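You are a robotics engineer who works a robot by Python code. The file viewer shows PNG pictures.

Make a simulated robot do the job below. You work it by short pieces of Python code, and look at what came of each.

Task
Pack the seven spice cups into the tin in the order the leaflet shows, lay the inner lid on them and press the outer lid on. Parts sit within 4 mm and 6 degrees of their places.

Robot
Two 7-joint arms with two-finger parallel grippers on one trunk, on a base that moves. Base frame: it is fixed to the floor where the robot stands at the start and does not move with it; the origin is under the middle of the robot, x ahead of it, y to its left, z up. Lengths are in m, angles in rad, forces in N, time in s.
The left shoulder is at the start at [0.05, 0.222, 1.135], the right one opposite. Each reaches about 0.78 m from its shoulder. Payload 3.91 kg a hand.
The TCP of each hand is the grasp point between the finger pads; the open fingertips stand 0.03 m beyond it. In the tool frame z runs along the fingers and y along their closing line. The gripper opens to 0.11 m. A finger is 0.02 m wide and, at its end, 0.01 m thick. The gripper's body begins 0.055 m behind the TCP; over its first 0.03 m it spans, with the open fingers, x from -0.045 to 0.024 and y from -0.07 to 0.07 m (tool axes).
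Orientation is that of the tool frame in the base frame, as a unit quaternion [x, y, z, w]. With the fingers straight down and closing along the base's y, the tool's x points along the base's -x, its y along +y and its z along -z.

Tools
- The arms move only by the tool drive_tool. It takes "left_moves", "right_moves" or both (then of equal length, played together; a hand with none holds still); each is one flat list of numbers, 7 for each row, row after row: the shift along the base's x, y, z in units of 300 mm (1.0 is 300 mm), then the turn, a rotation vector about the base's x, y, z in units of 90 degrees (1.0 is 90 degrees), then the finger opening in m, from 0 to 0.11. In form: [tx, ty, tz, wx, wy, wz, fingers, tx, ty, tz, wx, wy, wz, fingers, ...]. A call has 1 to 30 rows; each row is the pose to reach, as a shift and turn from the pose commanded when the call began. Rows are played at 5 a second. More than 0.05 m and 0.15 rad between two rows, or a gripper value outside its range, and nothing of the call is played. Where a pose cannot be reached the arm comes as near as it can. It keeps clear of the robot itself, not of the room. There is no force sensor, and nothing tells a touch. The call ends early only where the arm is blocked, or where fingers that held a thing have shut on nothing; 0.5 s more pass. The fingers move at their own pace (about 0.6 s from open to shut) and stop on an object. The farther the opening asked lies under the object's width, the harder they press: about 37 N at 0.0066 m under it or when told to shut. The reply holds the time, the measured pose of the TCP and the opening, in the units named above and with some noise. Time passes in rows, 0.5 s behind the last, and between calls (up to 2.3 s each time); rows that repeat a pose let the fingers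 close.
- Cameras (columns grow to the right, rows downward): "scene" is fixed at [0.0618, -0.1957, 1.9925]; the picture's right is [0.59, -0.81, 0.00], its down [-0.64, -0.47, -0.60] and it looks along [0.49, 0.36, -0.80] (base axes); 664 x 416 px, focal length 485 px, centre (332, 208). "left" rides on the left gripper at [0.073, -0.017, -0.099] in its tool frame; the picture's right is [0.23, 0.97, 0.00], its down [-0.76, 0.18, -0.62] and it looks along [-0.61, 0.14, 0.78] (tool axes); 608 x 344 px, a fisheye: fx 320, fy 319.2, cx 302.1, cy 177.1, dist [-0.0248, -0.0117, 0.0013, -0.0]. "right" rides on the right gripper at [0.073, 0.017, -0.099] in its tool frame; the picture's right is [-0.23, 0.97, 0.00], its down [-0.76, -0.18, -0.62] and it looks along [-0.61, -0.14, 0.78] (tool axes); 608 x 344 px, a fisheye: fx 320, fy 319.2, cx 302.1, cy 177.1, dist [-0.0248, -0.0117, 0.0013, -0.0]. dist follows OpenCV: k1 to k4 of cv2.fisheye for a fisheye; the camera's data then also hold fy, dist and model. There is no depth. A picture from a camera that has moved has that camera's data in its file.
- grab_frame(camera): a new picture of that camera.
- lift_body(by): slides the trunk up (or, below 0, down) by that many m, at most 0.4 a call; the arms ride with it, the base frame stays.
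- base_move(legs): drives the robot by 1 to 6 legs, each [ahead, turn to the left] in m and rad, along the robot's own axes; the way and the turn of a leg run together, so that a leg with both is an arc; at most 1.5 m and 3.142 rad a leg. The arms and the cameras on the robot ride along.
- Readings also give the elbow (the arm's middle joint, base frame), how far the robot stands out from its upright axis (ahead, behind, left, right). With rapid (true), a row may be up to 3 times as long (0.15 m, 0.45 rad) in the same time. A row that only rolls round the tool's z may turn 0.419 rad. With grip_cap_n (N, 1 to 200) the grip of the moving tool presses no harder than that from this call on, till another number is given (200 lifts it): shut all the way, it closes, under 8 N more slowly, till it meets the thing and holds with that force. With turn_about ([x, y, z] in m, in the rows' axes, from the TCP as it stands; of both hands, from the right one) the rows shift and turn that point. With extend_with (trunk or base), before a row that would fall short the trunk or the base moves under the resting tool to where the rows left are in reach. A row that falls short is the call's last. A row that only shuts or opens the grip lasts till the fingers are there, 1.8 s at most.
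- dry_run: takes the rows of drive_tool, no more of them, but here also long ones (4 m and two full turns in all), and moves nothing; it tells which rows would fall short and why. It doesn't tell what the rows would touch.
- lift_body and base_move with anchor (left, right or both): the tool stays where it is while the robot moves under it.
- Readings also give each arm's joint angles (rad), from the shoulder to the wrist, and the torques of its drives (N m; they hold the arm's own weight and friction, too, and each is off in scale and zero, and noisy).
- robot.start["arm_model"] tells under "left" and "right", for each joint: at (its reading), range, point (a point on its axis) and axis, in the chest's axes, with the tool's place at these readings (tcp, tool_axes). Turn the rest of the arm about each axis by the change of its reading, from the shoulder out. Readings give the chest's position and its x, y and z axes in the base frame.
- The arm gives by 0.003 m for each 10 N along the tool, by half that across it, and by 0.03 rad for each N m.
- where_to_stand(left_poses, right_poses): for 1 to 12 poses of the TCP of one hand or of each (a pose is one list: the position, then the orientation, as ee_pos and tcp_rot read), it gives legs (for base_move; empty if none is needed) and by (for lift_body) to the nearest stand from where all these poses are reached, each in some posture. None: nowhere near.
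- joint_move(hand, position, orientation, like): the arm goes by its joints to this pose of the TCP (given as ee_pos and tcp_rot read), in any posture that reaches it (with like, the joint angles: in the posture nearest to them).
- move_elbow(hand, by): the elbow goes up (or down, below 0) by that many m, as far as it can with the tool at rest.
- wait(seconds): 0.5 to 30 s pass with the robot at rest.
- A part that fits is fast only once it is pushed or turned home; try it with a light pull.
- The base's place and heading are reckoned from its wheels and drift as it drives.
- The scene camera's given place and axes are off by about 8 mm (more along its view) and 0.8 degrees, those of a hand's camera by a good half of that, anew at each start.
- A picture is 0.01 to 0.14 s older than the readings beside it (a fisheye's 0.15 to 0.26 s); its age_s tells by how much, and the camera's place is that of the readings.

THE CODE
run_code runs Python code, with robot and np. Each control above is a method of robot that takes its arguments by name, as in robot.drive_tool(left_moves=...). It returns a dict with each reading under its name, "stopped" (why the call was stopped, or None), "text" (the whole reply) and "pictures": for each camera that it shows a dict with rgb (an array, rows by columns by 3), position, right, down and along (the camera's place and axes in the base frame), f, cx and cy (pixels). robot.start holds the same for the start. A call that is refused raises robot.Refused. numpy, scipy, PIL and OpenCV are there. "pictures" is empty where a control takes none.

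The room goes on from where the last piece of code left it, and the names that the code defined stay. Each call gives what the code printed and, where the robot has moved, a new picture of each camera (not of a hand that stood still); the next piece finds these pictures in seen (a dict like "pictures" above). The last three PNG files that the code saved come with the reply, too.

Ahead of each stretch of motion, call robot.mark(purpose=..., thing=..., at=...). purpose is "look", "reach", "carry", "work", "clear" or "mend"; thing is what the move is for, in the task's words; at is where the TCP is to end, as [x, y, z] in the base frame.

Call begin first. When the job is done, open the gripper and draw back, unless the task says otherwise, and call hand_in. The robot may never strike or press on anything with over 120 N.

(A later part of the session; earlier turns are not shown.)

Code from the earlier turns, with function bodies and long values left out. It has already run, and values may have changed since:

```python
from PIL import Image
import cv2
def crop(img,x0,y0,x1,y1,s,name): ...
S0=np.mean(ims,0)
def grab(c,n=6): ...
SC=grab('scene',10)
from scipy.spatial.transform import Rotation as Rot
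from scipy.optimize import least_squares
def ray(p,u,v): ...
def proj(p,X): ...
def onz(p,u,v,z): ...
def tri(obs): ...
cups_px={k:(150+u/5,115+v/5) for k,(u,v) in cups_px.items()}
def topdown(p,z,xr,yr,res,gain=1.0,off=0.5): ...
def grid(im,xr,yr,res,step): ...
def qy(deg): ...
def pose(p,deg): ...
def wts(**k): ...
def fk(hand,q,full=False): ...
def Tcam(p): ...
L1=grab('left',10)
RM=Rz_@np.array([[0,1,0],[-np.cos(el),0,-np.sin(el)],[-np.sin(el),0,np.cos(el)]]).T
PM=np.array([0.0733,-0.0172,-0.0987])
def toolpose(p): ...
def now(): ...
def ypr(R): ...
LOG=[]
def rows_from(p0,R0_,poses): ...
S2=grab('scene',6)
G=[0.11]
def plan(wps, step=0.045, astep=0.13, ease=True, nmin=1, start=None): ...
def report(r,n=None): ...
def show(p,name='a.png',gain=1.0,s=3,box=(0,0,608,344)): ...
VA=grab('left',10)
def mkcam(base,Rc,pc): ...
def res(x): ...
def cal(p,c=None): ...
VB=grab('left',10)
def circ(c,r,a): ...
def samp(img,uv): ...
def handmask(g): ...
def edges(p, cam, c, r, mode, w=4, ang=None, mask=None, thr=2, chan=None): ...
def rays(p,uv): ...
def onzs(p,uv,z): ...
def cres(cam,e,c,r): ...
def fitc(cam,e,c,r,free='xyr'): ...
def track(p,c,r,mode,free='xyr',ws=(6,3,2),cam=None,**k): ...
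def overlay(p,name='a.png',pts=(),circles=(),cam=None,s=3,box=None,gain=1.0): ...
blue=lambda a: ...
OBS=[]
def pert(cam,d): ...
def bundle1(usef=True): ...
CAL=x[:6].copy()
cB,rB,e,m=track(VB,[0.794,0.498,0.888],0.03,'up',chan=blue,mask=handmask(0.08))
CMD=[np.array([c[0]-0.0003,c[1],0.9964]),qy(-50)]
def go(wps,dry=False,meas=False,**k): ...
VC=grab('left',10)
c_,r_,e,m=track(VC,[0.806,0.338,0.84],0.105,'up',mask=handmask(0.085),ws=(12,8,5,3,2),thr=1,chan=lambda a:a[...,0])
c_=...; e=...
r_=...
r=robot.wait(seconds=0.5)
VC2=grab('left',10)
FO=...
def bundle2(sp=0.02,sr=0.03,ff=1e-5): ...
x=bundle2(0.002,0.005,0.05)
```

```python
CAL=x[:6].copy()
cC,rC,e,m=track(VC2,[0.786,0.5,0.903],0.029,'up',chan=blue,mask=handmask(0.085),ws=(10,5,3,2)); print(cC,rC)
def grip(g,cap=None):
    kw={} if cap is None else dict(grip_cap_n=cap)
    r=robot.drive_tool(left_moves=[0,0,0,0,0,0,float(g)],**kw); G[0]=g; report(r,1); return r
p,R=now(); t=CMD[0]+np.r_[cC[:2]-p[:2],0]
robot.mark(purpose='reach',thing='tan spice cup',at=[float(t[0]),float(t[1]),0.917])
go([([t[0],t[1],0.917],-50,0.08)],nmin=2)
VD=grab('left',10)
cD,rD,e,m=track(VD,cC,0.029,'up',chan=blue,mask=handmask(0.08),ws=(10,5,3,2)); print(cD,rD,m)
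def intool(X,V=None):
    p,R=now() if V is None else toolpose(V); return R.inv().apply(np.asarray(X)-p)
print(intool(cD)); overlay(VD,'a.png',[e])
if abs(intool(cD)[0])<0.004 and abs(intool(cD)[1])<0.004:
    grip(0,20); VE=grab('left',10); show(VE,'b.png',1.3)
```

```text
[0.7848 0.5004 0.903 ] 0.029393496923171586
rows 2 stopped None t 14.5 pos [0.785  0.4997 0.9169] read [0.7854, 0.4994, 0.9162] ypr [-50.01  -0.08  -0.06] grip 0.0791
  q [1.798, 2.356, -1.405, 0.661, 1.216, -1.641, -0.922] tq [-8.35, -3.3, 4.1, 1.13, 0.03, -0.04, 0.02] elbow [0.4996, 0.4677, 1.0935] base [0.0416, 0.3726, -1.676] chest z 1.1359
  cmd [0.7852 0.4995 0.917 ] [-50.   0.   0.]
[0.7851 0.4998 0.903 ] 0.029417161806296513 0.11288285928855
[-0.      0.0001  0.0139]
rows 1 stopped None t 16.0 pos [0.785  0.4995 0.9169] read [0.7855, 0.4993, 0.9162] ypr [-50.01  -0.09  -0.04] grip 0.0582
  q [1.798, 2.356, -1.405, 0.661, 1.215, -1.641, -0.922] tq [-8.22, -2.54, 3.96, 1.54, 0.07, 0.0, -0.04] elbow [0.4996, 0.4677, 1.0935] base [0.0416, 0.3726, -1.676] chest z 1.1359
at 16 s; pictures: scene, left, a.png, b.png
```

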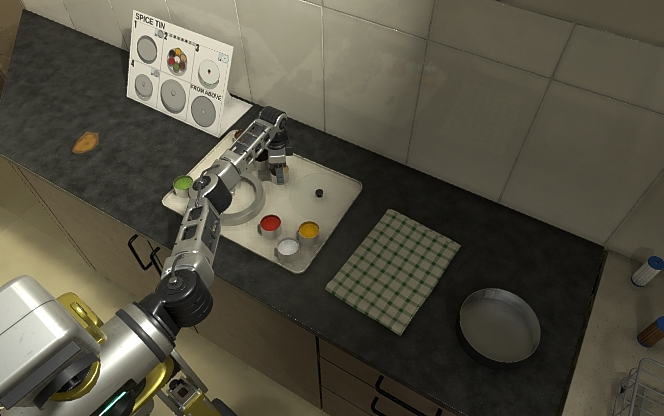

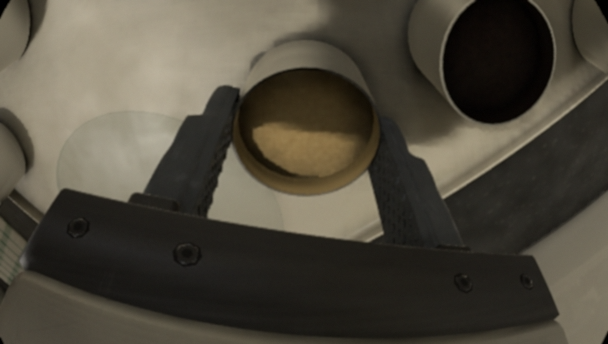

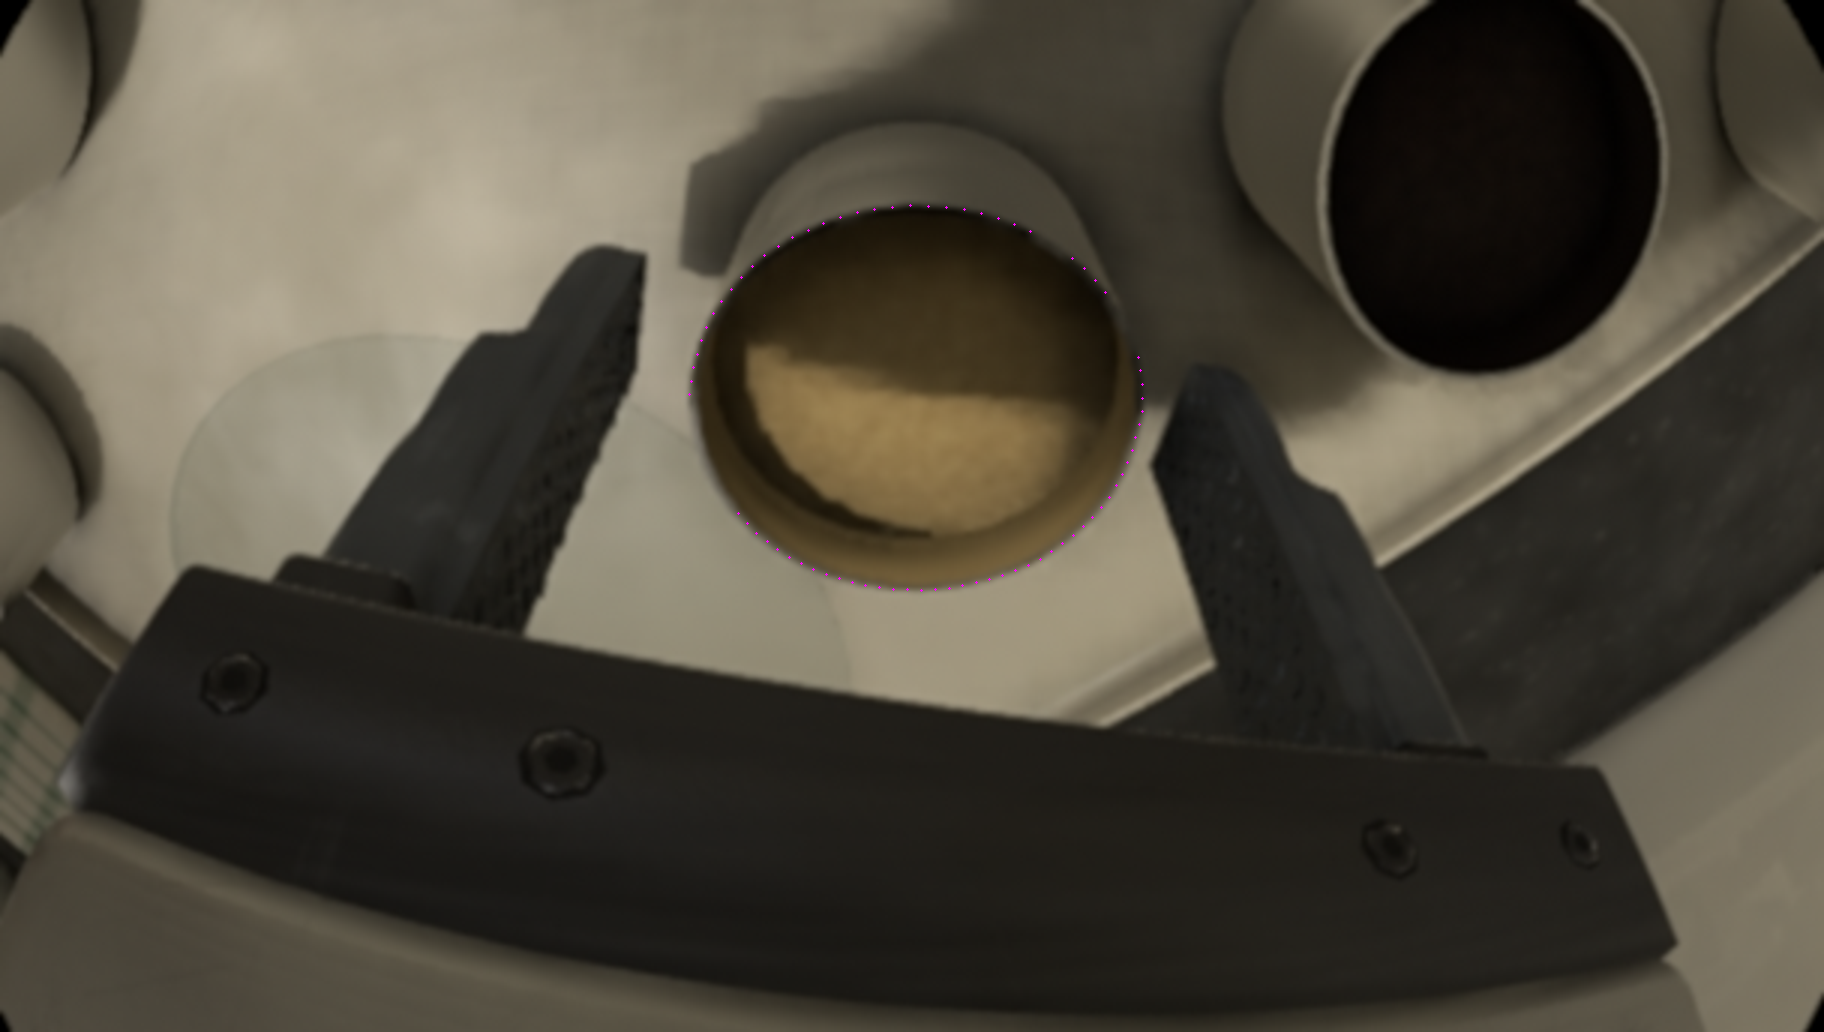

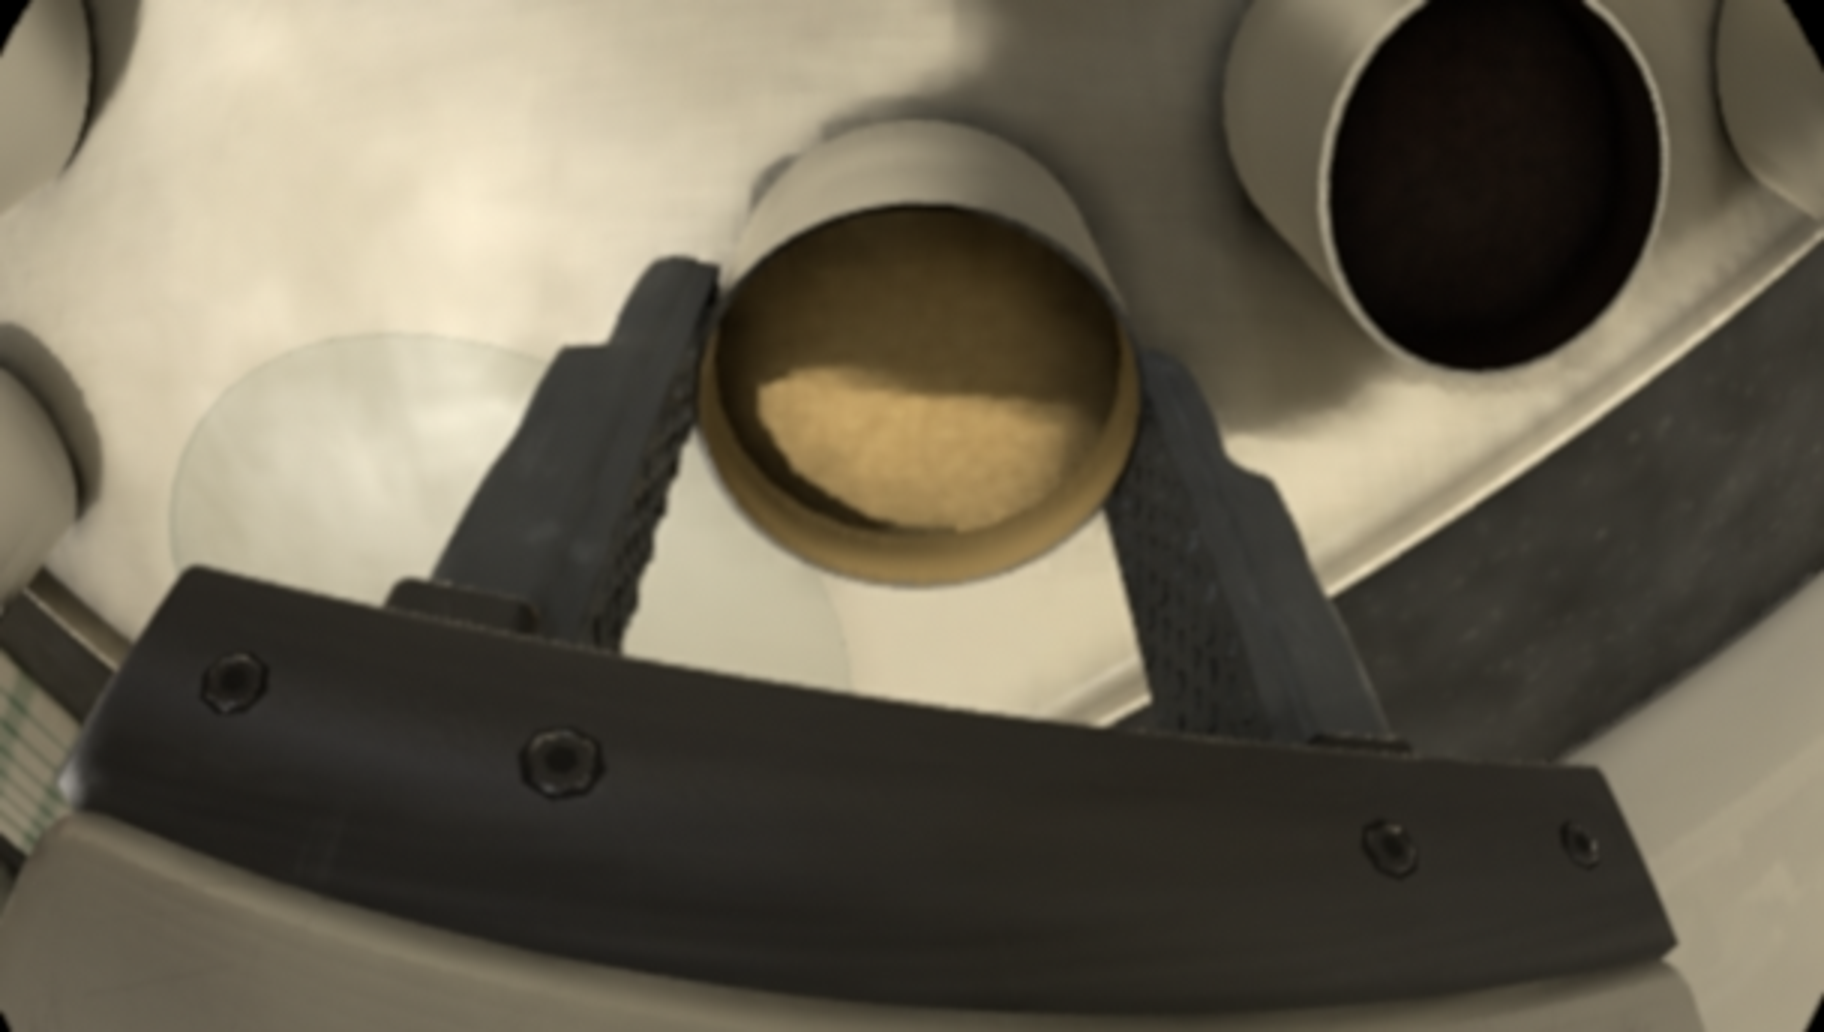

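```python
cE,rE,e,m=track(VE,cD,0.0294,'up',chan=blue,mask=handmask(0.058),ws=(4,3,2)); print(intool(cE),rE,m)
cb,rb,e2,m=track(VE,[cE[0],cE[1],0.861],0.0294,'down',free='z',ang=np.arange(90,190,2.),ws=(6,3,2),thr=1.5); print(cb,rb,m,len(e2))
print(fitc(cal(VE),e2,cb,rb,'zr')[:2])
ck,rk,e3,m=track(VE,[0.802,0.585,0.903],0.028,'up',chan=blue,ws=(8,3,2)); print(ck,rk,m)
ckb,rkb,e4,m=track(VE,[ck[0],ck[1],0.861],0.0294,'down',free='z',ang=np.arange(170,290,2.),ws=(6,3,2),thr=1.0); print(ckb,m,len(e4));print(fitc(cal(VE),e4,ckb,rkb,'zr')[:2])
overlay(VE,'a.png',[e,e2,e3,e4],gain=1.4)
cups={k:onz(SC,*v,0.903) for k,v in cups_px.items()}; print(cups)
hand={'tan':[0.7855,0.4998],'red':[0.6131,0.3953],'yellow':[0.6549,0.2918],'black':[0.8022,0.5847],'brown':[0.8385,0.6903]}
def simfit(A,B):
    a=np.array(A)[:,0]+1j*np.array(A)[:,1]; b=np.array(B)[:,0]+1j*np.array(B)[:,1]
    k=np.vdot(a-a.mean(),b-b.mean())/np.vdot(a-a.mean(),a-a.mean()); print('scale',abs(k),'rot',np.degrees(np.angle(k)),'shift',b.mean()-a.mean(),abs(k*(a-a.mean())+b.mean()-b))
    k/=abs(k)
    return lambda p:(lambda w:np.array([w.real,w.imag]))(k*(p[0]+1j*p[1]-a.mean())+b.mean())
s2o=simfit([cups[k] for k in hand],[hand[k] for k in hand])
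ct,rt,e,m=track(S2,onz(SC,500.3,325.3,0.905),0.094,'ridge',cam=S2,ws=(3,2,2),thr=0.5); print('tin scene',ct,rt,m,len(e),s2o(ct))
overlay(S2,'b.png',[e],cam=S2,s=8,box=(440,265,570,385),gain=1.5,circles=[([ct[0],ct[1],0.86],rt)])
for uv in [(325,337),(160,245),(20,166)]:
    X=onz(SC,*uv,0.858); print('edge',X,s2o(X))
ct1,rt1,e,m=track(L1,[0.69,-0.23,0.905],0.094,'down',ws=(15,8,3,2),thr=1.5); print('tin L1',ct1,rt1,m,len(e))
```

```text
[0.0004 0.0005 0.0139] 0.029398944452618776 0.10677272058288305
[0.7851 0.5001 0.8627] 0.0294 0.0978248408201866 49
(array([0.7851, 0.5001, 0.8632]), np.float64(0.029503516048501356))
[0.8014 0.5845 0.903 ] 0.028180783083137463 0.09323429649634762
[0.8014 0.5845 0.8628] 0.2062572417802265 40
(array([0.8014, 0.5845, 0.8642]), np.float64(0.029833146327978757))
{'brown': array([0.7947, 0.6932, 0.903 ]), 'black': array([0.7626, 0.5898, 0.903 ]), 'tan': array([0.7498, 0.506 , 0.903 ]), 'green': array([0.5443, 0.7009, 0.903 ]), 'red': array([0.5857, 0.3988, 0.903 ]), 'yellow': array([0.6301, 0.3   , 0.903 ]), 'white': array([0.555 , 0.3116, 0.903 ])}
scale 1.028870091810698 rot -2.044905596479606 shift (0.03425546807934143-0.005199283579551128j) [0.0004 0.0002 0.0002 0.0005 0.0002]
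tin scene [ 0.684  -0.2342  0.905 ] 0.09261846388063842 0.1861693736042566 90 [ 0.6922 -0.2382]
edge [0.426  0.0933 0.858 ] [0.446  0.0983]
edge [0.3681 0.6223 0.858 ] [0.407 0.629]
edge [0.3073 1.2024 0.858 ] [0.367  1.2109]
tin L1 [ 0.6852 -0.2478  0.905 ] 0.09634358032988864 0.19028916132881496 52
at 16 s; pictures: a.png, b.png
```

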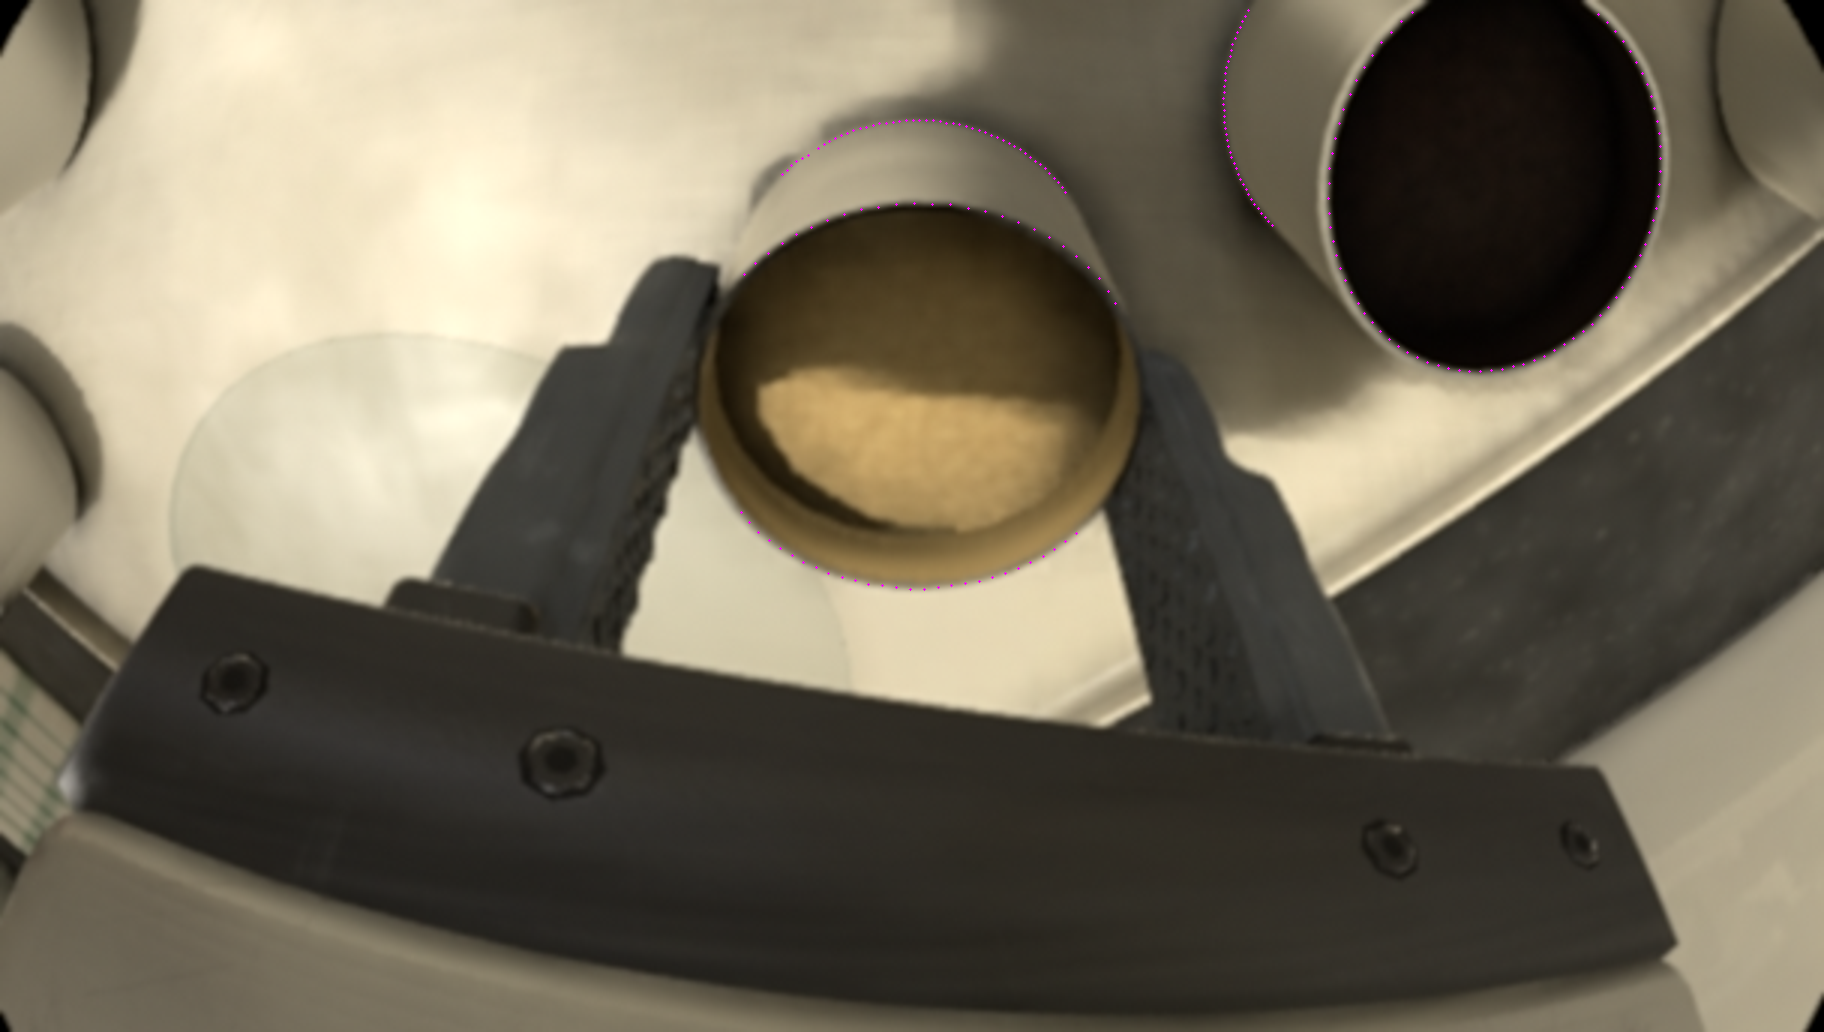

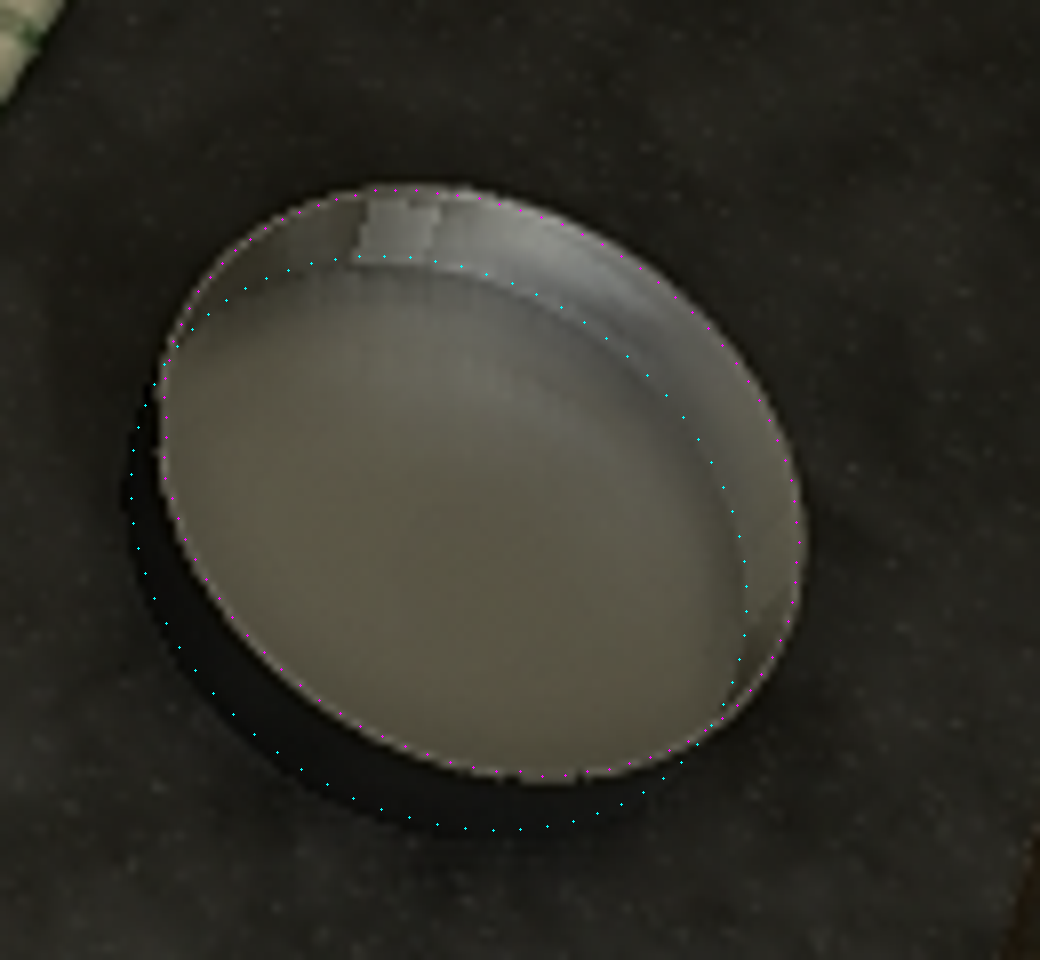

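```python
src=np.float32([[115+127/7,68/7],[115+831/7,329/7],[115+729/7,967/7],[115+80/7,678/7]])-0.5
W,H=1400,1100
Hm=cv2.getPerspectiveTransform(np.float32([[0,0],[W,0],[W,H],[0,H]]),src)
Sall=(SC['rgb']+S0)/2
im=cv2.warpPerspective(Sall.astype(np.float32),Hm,(W,H),flags=cv2.INTER_LANCZOS4|cv2.WARP_INVERSE_MAP)
Image.fromarray(np.clip(im,0,255).astype(np.uint8)).save('a.png')
g_=im.mean(2,keepdims=True); im2=g_+(im/np.array([1.03,1.01,0.92])-g_)*2.2
crop(im2,440,100,960,620,2,'b.png')
```

```text
at 16 s; pictures: a.png, b.png
```

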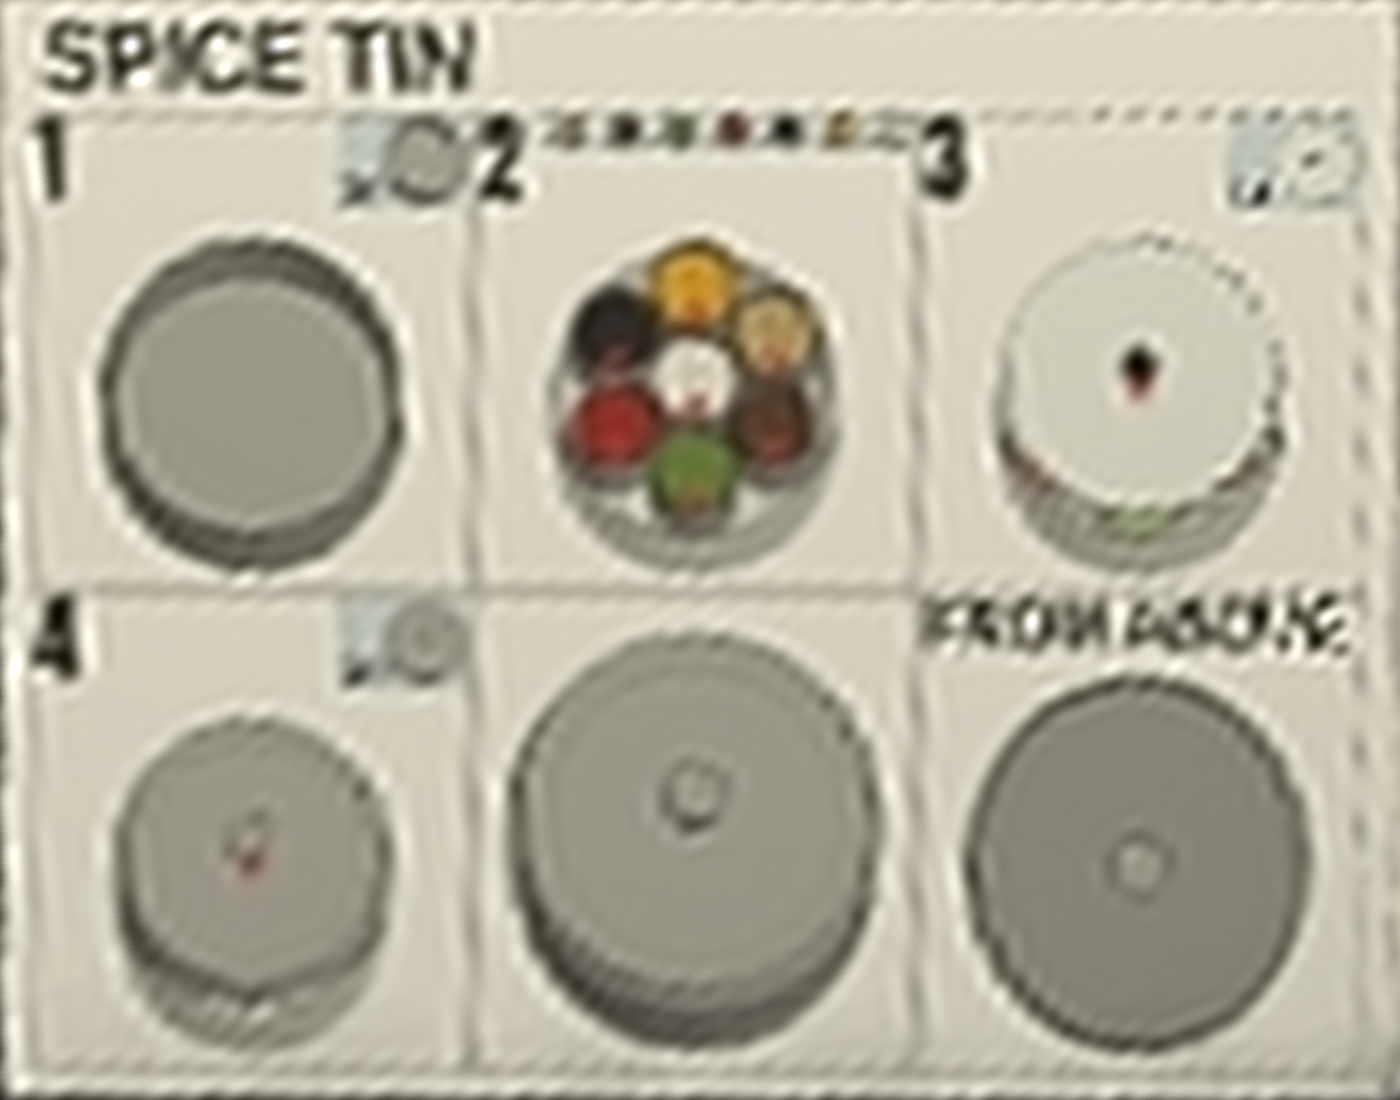

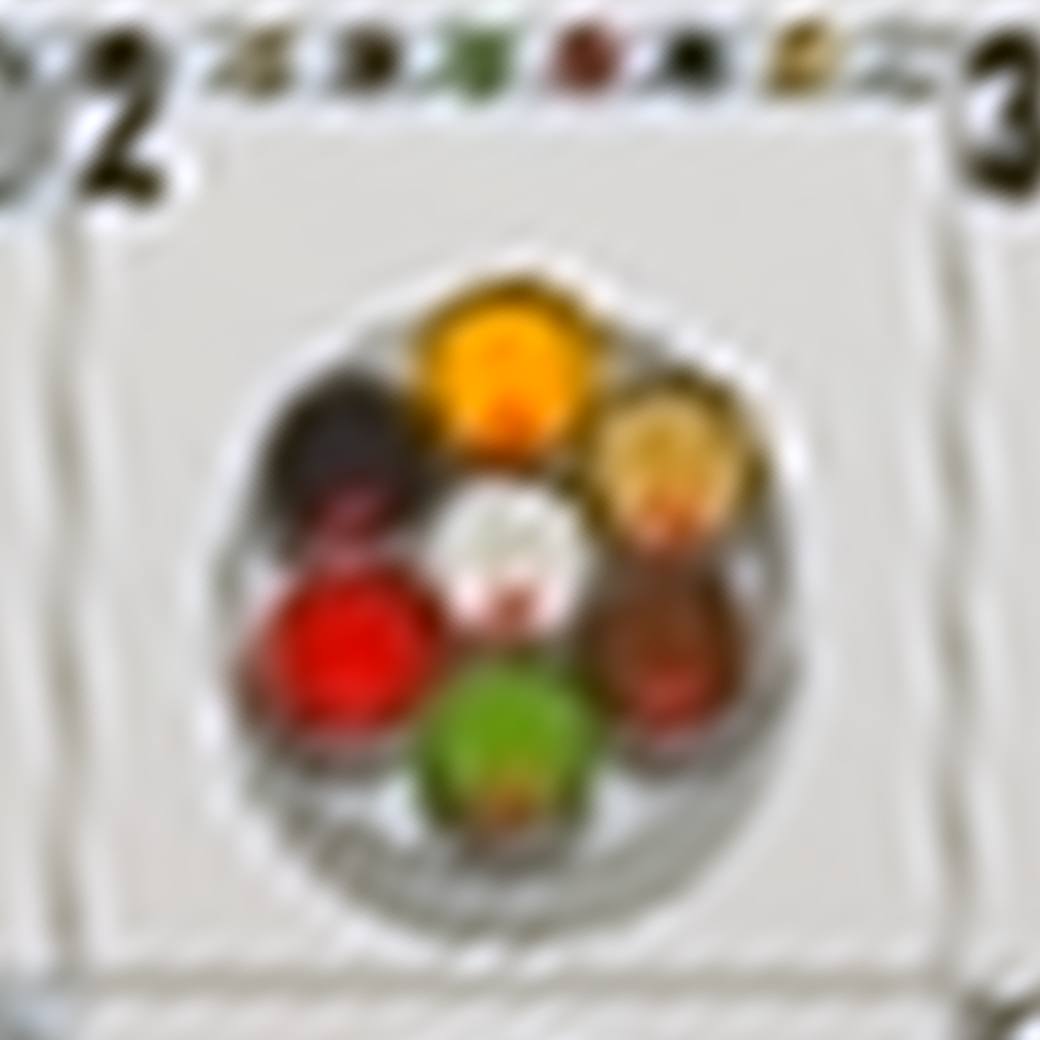

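```python
def basepose(): 
    r_=LOG[-1]; return np.array(r_['robot x, y, heading'])
def simlegs(b,legs,ka=0.98,kt=1.035):
    x,y,h=b
    for a,t in legs:
        a*=ka;t*=kt
        if abs(t)<1e-6: x+=a*np.cos(h);y+=a*np.sin(h)
        else: x+=a/t*(np.sin(h+t)-np.sin(h)); y-=a/t*(np.cos(h+t)-np.cos(h)); h+=t
    return np.array([x,y,h])
def rebase(p,yaw,b_from,b_to):
    R=Rot.from_euler('z',b_to[2]-b_from[2])
    return R.apply(np.array(p)-[b_from[0],b_from[1],0])+[b_to[0],b_to[1],0], yaw+np.degrees(b_to[2]-b_from[2])
def drive(legs):
    p,R=now(); dp=R.inv().apply(CMD[0]-p); dR=R.inv()*CMD[1]; z=CMD[0][2]; y0=ypr(R)[0]; Rc=CMD[1]
    r=robot.base_move(legs=[[float(a),float(t)] for a,t in legs]); report(r)
    p,R=now(); CMD[0]=p+R.apply(dp); CMD[0][2]=z; CMD[1]=Rot.from_euler('z',ypr(R)[0]-y0,degrees=True)*Rc
    print('  cmd',CMD[0],ypr(CMD[1]).round(2),'out',r['stands out'])
    if r['stopped']: raise RuntimeError(r['stopped'])
    return r
legs=[[0.10,0.30],[0.235,-0.05]]
b0=basepose(); b1=simlegs(b0,legs); print(b1)
p_,y_=rebase([0.662,-0.214,1.01],-56,b1,b0); print(p_,y_)
robot.mark(purpose='carry',thing='tan spice cup',at=[0.724,-0.306,0.917])
c0=CMD[0].copy()
go([([c0[0],c0[1],0.96],-50,0),([0.775,0.44,1.005],-52,0),([0.70,0.2,1.01],-62,0),(p_,y_,0)])
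drive(legs)
T1=grab('left',10); ST1=grab('scene',6); show(T1,gain=1.3)
```

```text
[ 0.0876  0.0485 -1.4172]
[ 0.5297 -0.0282  1.01  ] -70.82528294901005
rows 18 stopped None t 20.0 pos [ 0.5281 -0.0284  1.0101] read [0.5298, -0.0275, 1.0091] ypr [-70.53   0.02   0.04] grip 0.0582
  q [1.47, 1.59, -1.258, 1.634, 1.587, -1.782, 0.489] tq [6.18, 2.11, 7.12, -0.19, 0.16, 0.09, 0.0] elbow [0.5516, 0.2543, 1.1385] base [0.0416, 0.3726, -1.676] chest z 1.1355
  cmd [ 0.5297 -0.0282  1.01  ] [-70.83   0.     0.  ]
rows None stopped None t 22.9 pos [ 0.6606 -0.2194  1.0091] read [0.6607, -0.2176, 1.0097] ypr [-55.94  -0.01  -0.07] grip 0.0582
  q [1.47, 1.592, -1.26, 1.634, 1.587, -1.778, 0.487] tq [6.26, 1.27, 6.96, -0.75, 0.03, -0.14, -0.03] elbow [0.61, 0.0603, 1.1409] base [0.0852, 0.0424, -1.416] chest z 1.1344
  cmd [ 0.6621 -0.2187  1.01  ] [-56.23   0.     0.  ] out [0.433, 0.293, 0.589, 0.437]
at 23 s; pictures: scene, right, left, a.png
```

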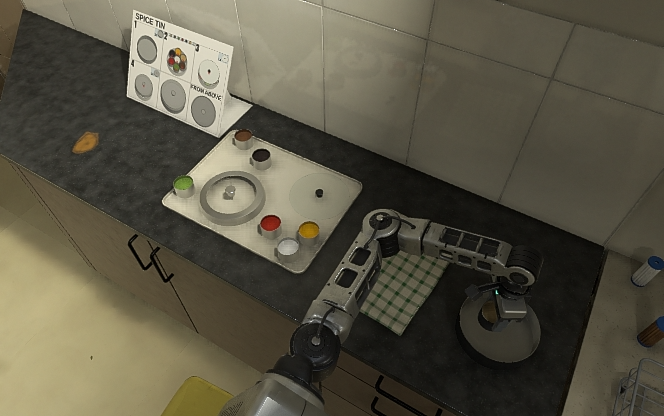

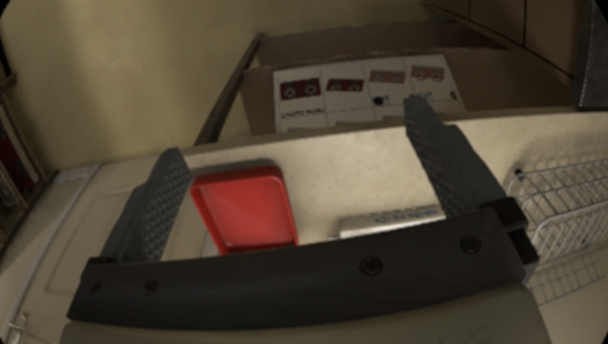

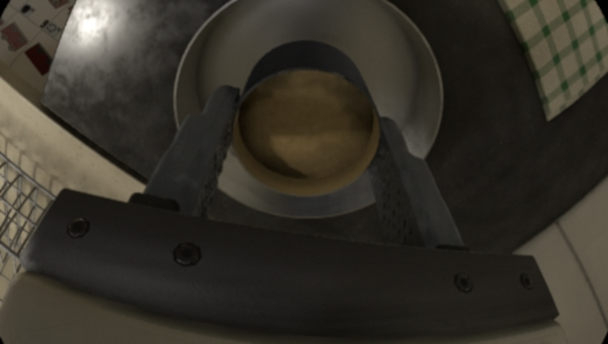

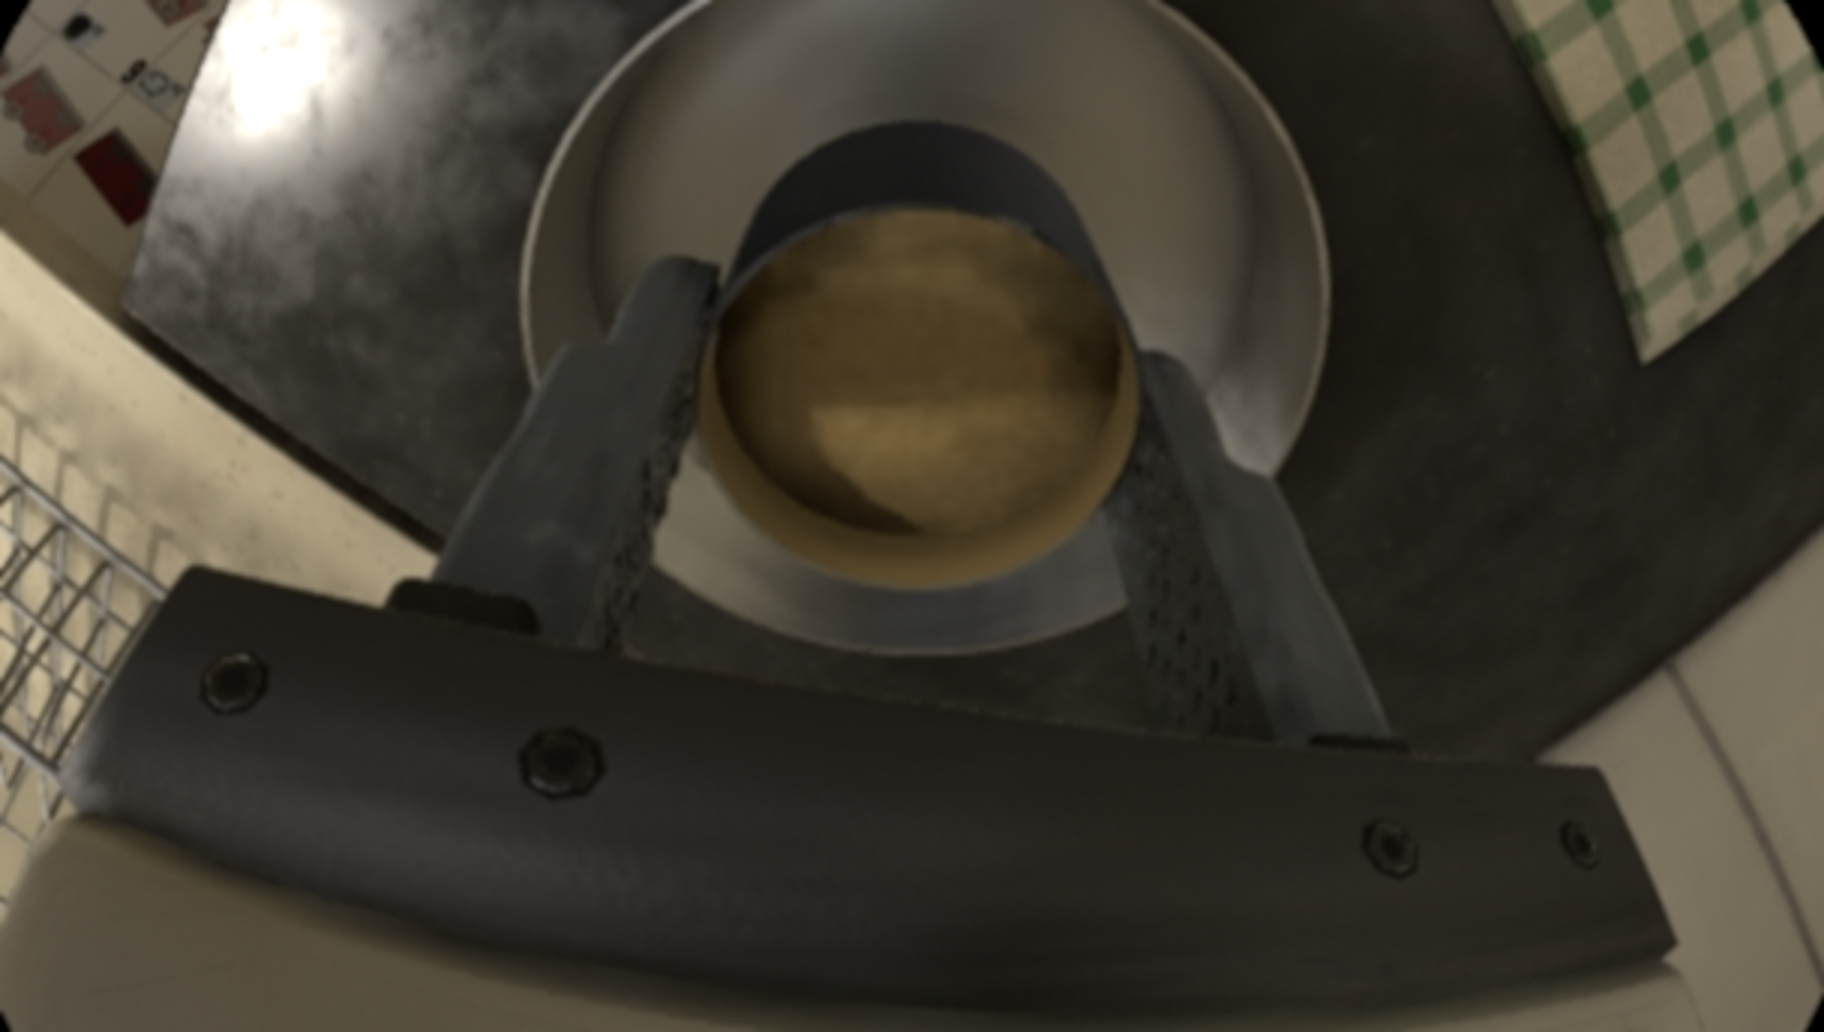

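```python
def cupmask(g,ct,r=0.0294,h=0.04):
    m=handmask(g); c=mkcam(VA,Rot.from_rotvec(CAL[3:6]).as_matrix()@RM,PM+CAL[:3]); a=np.arange(0,360,10.)
    X=np.vstack([circ(ct,r+0.002,a),circ([ct[0],ct[1],ct[2]+h],r+0.002,a)])
    cv2.fillConvexPoly(m,cv2.convexHull(proj(c,X).astype(np.int32)),1); return m
mk=cupmask(0.058,[0.0004,0.0005,0.0139])
ct,rt,e,m=track(T1,[0.69,-0.25,0.908],0.095,'down',ws=(20,10,4,2),mask=mk,ang=np.arange(0,360,2.)); print(ct,rt,m,len(e))
cf,rf,e2,m=track(T1,[ct[0],ct[1],0.862],rt-0.0015,'valley',free='z',ws=(5,3),mask=mk,thr=0.3,ang=np.r_[0:80:2.,170:250:2.]); print(cf,m,len(e2))
overlay(T1,'a.png',[e,e2],gain=1.5)
a=onz(cal(T1),126/3,303/3,0.86);b=onz(cal(T1),226/3,5/3,0.86); print(a,b,np.degrees(np.arctan2(*(b-a)[1::-1])))
eT1=e
```

```text
[ 0.6906 -0.2432  0.908 ] 0.0958021552954745 0.10150830754595427 104
[ 0.6906 -0.2432  0.8548] 0.3978475618422277 44
[ 0.4854 -0.4369  0.86  ] [ 0.4757 -0.3158  0.86  ] 94.59761008107668
at 23 s; pictures: a.png
```

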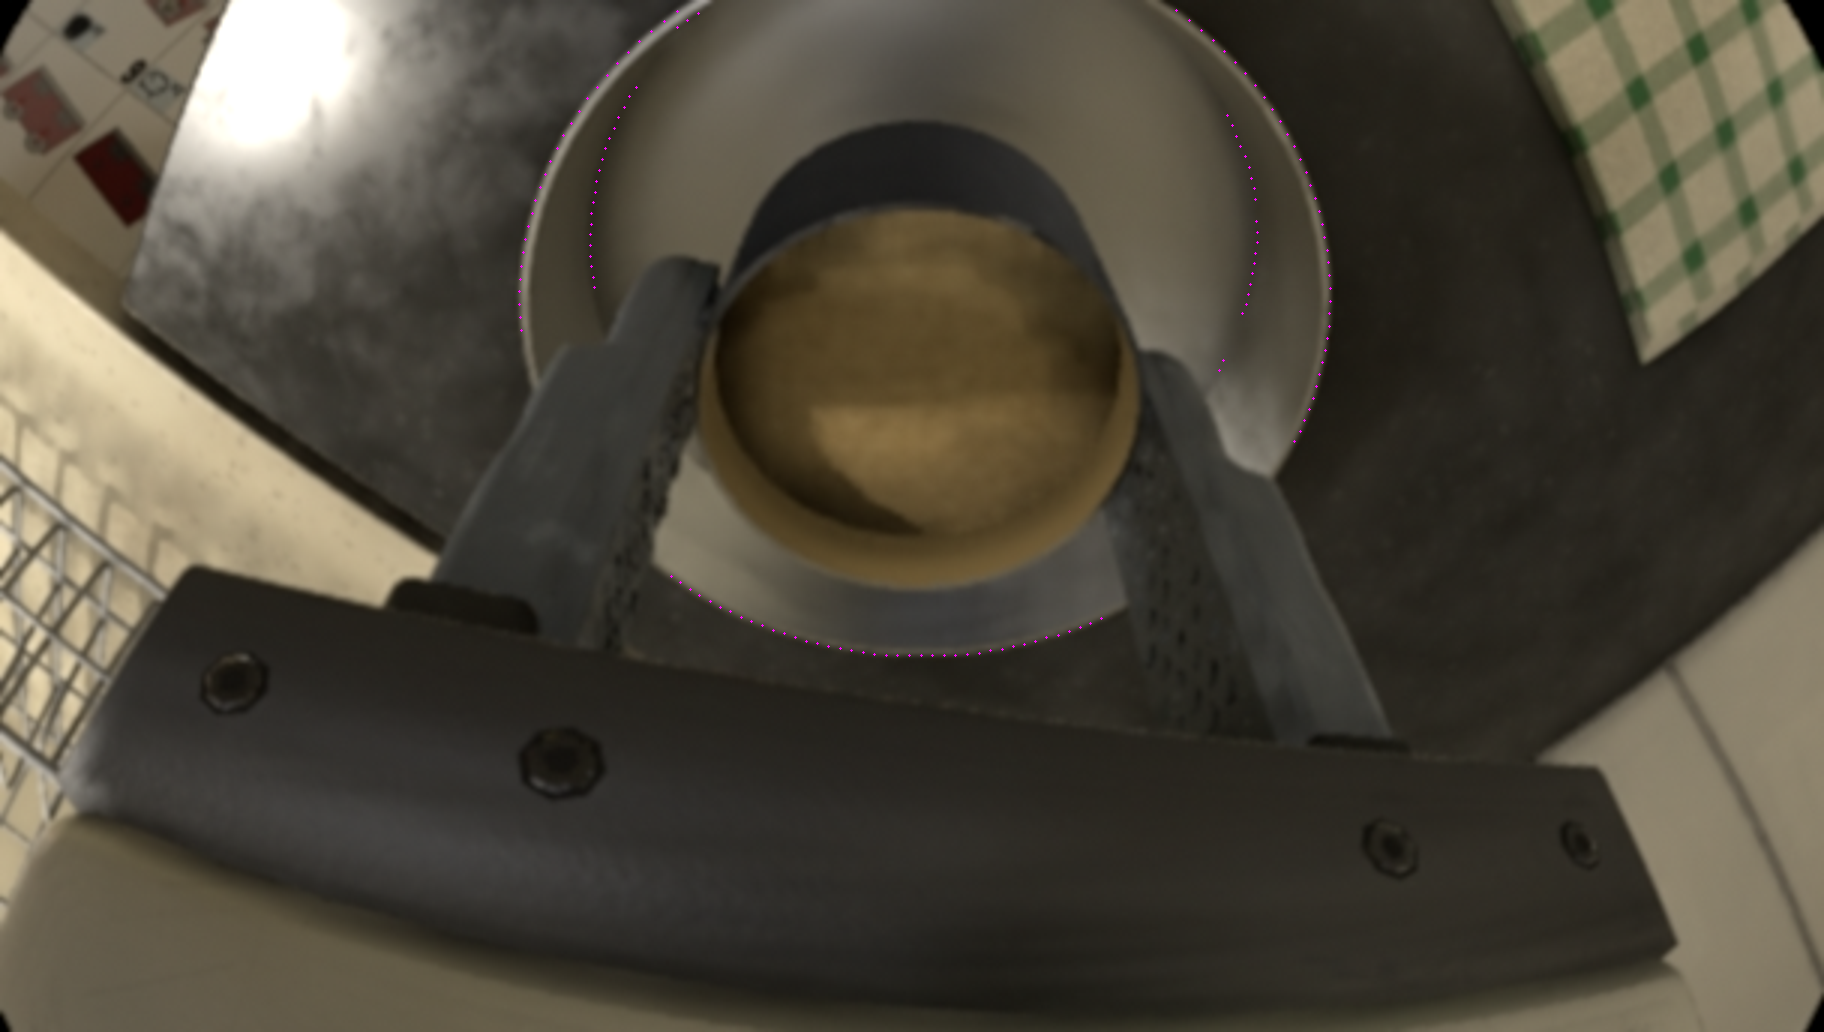

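```python
def u(a): return np.array([np.cos(np.radians(a)),np.sin(np.radians(a)),0])
A0=4.6; al=A0-60
tc=np.array([0.690,-0.2425,0])
robot.mark(purpose='carry',thing='tan spice cup',at=[0.725,-0.293,0.917])
go([(tc+0.045*u(al)+[0,0,0.98],al,0),(tc+0.056*u(al)+[0,0,0.935],al,0)],step=0.035)
T2=grab('left',10)
ct2,rt2,e,m=track(T2,ct,rt,'down',ws=(20,10,4,2),mask=mk,ang=np.arange(0,360,2.)); print(ct2,rt2,m,len(e)); eT2=e
overlay(T2,'a.png',[e],gain=1.5)
for z in [0.9,0.905,0.91,0.915]:
    print(fitc(cal(T1),eT1,[ct[0],ct[1],z],rt)[:2],fitc(cal(T2),eT2,[ct[0],ct[1],z],rt)[:2])
```

```text
rows 6 stopped None t 25.2 pos [ 0.7192 -0.2891  0.9352] read [0.7199, -0.2886, 0.9342] ypr [-54.86  -0.28  -0.19] grip 0.0582
  q [1.333, 1.314, -1.283, 1.148, 1.494, -1.595, 0.284] tq [8.92, 3.68, 6.53, -0.02, 0.15, 0.05, -0.01] elbow [0.6075, -0.022, 1.1194] base [0.086, 0.0437, -1.419] chest z 1.1344
  cmd [ 0.7218 -0.2886  0.935 ] [-55.4   0.    0. ]
[ 0.6897 -0.2407  0.908 ] 0.09742521158965851 0.09303516203346687 53
(array([ 0.6938, -0.2461,  0.9   ]), np.float64(0.09978616783297255)) (array([ 0.6911, -0.2404,  0.9   ]), np.float64(0.10402139018153865))
(array([ 0.6918, -0.2443,  0.905 ]), np.float64(0.09729615999583661)) (array([ 0.6902, -0.2405,  0.905 ]), np.float64(0.09990053004414852))
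(array([ 0.6898, -0.2425,  0.91  ]), np.float64(0.09480615216116699)) (array([ 0.6894, -0.2407,  0.91  ]), np.float64(0.09577966990701223))
(array([ 0.6877, -0.2407,  0.915 ]), np.float64(0.09231614432427136)) (array([ 0.6886, -0.2409,  0.915 ]), np.float64(0.09165880976260452))
at 25 s; pictures: scene, left, a.png
```

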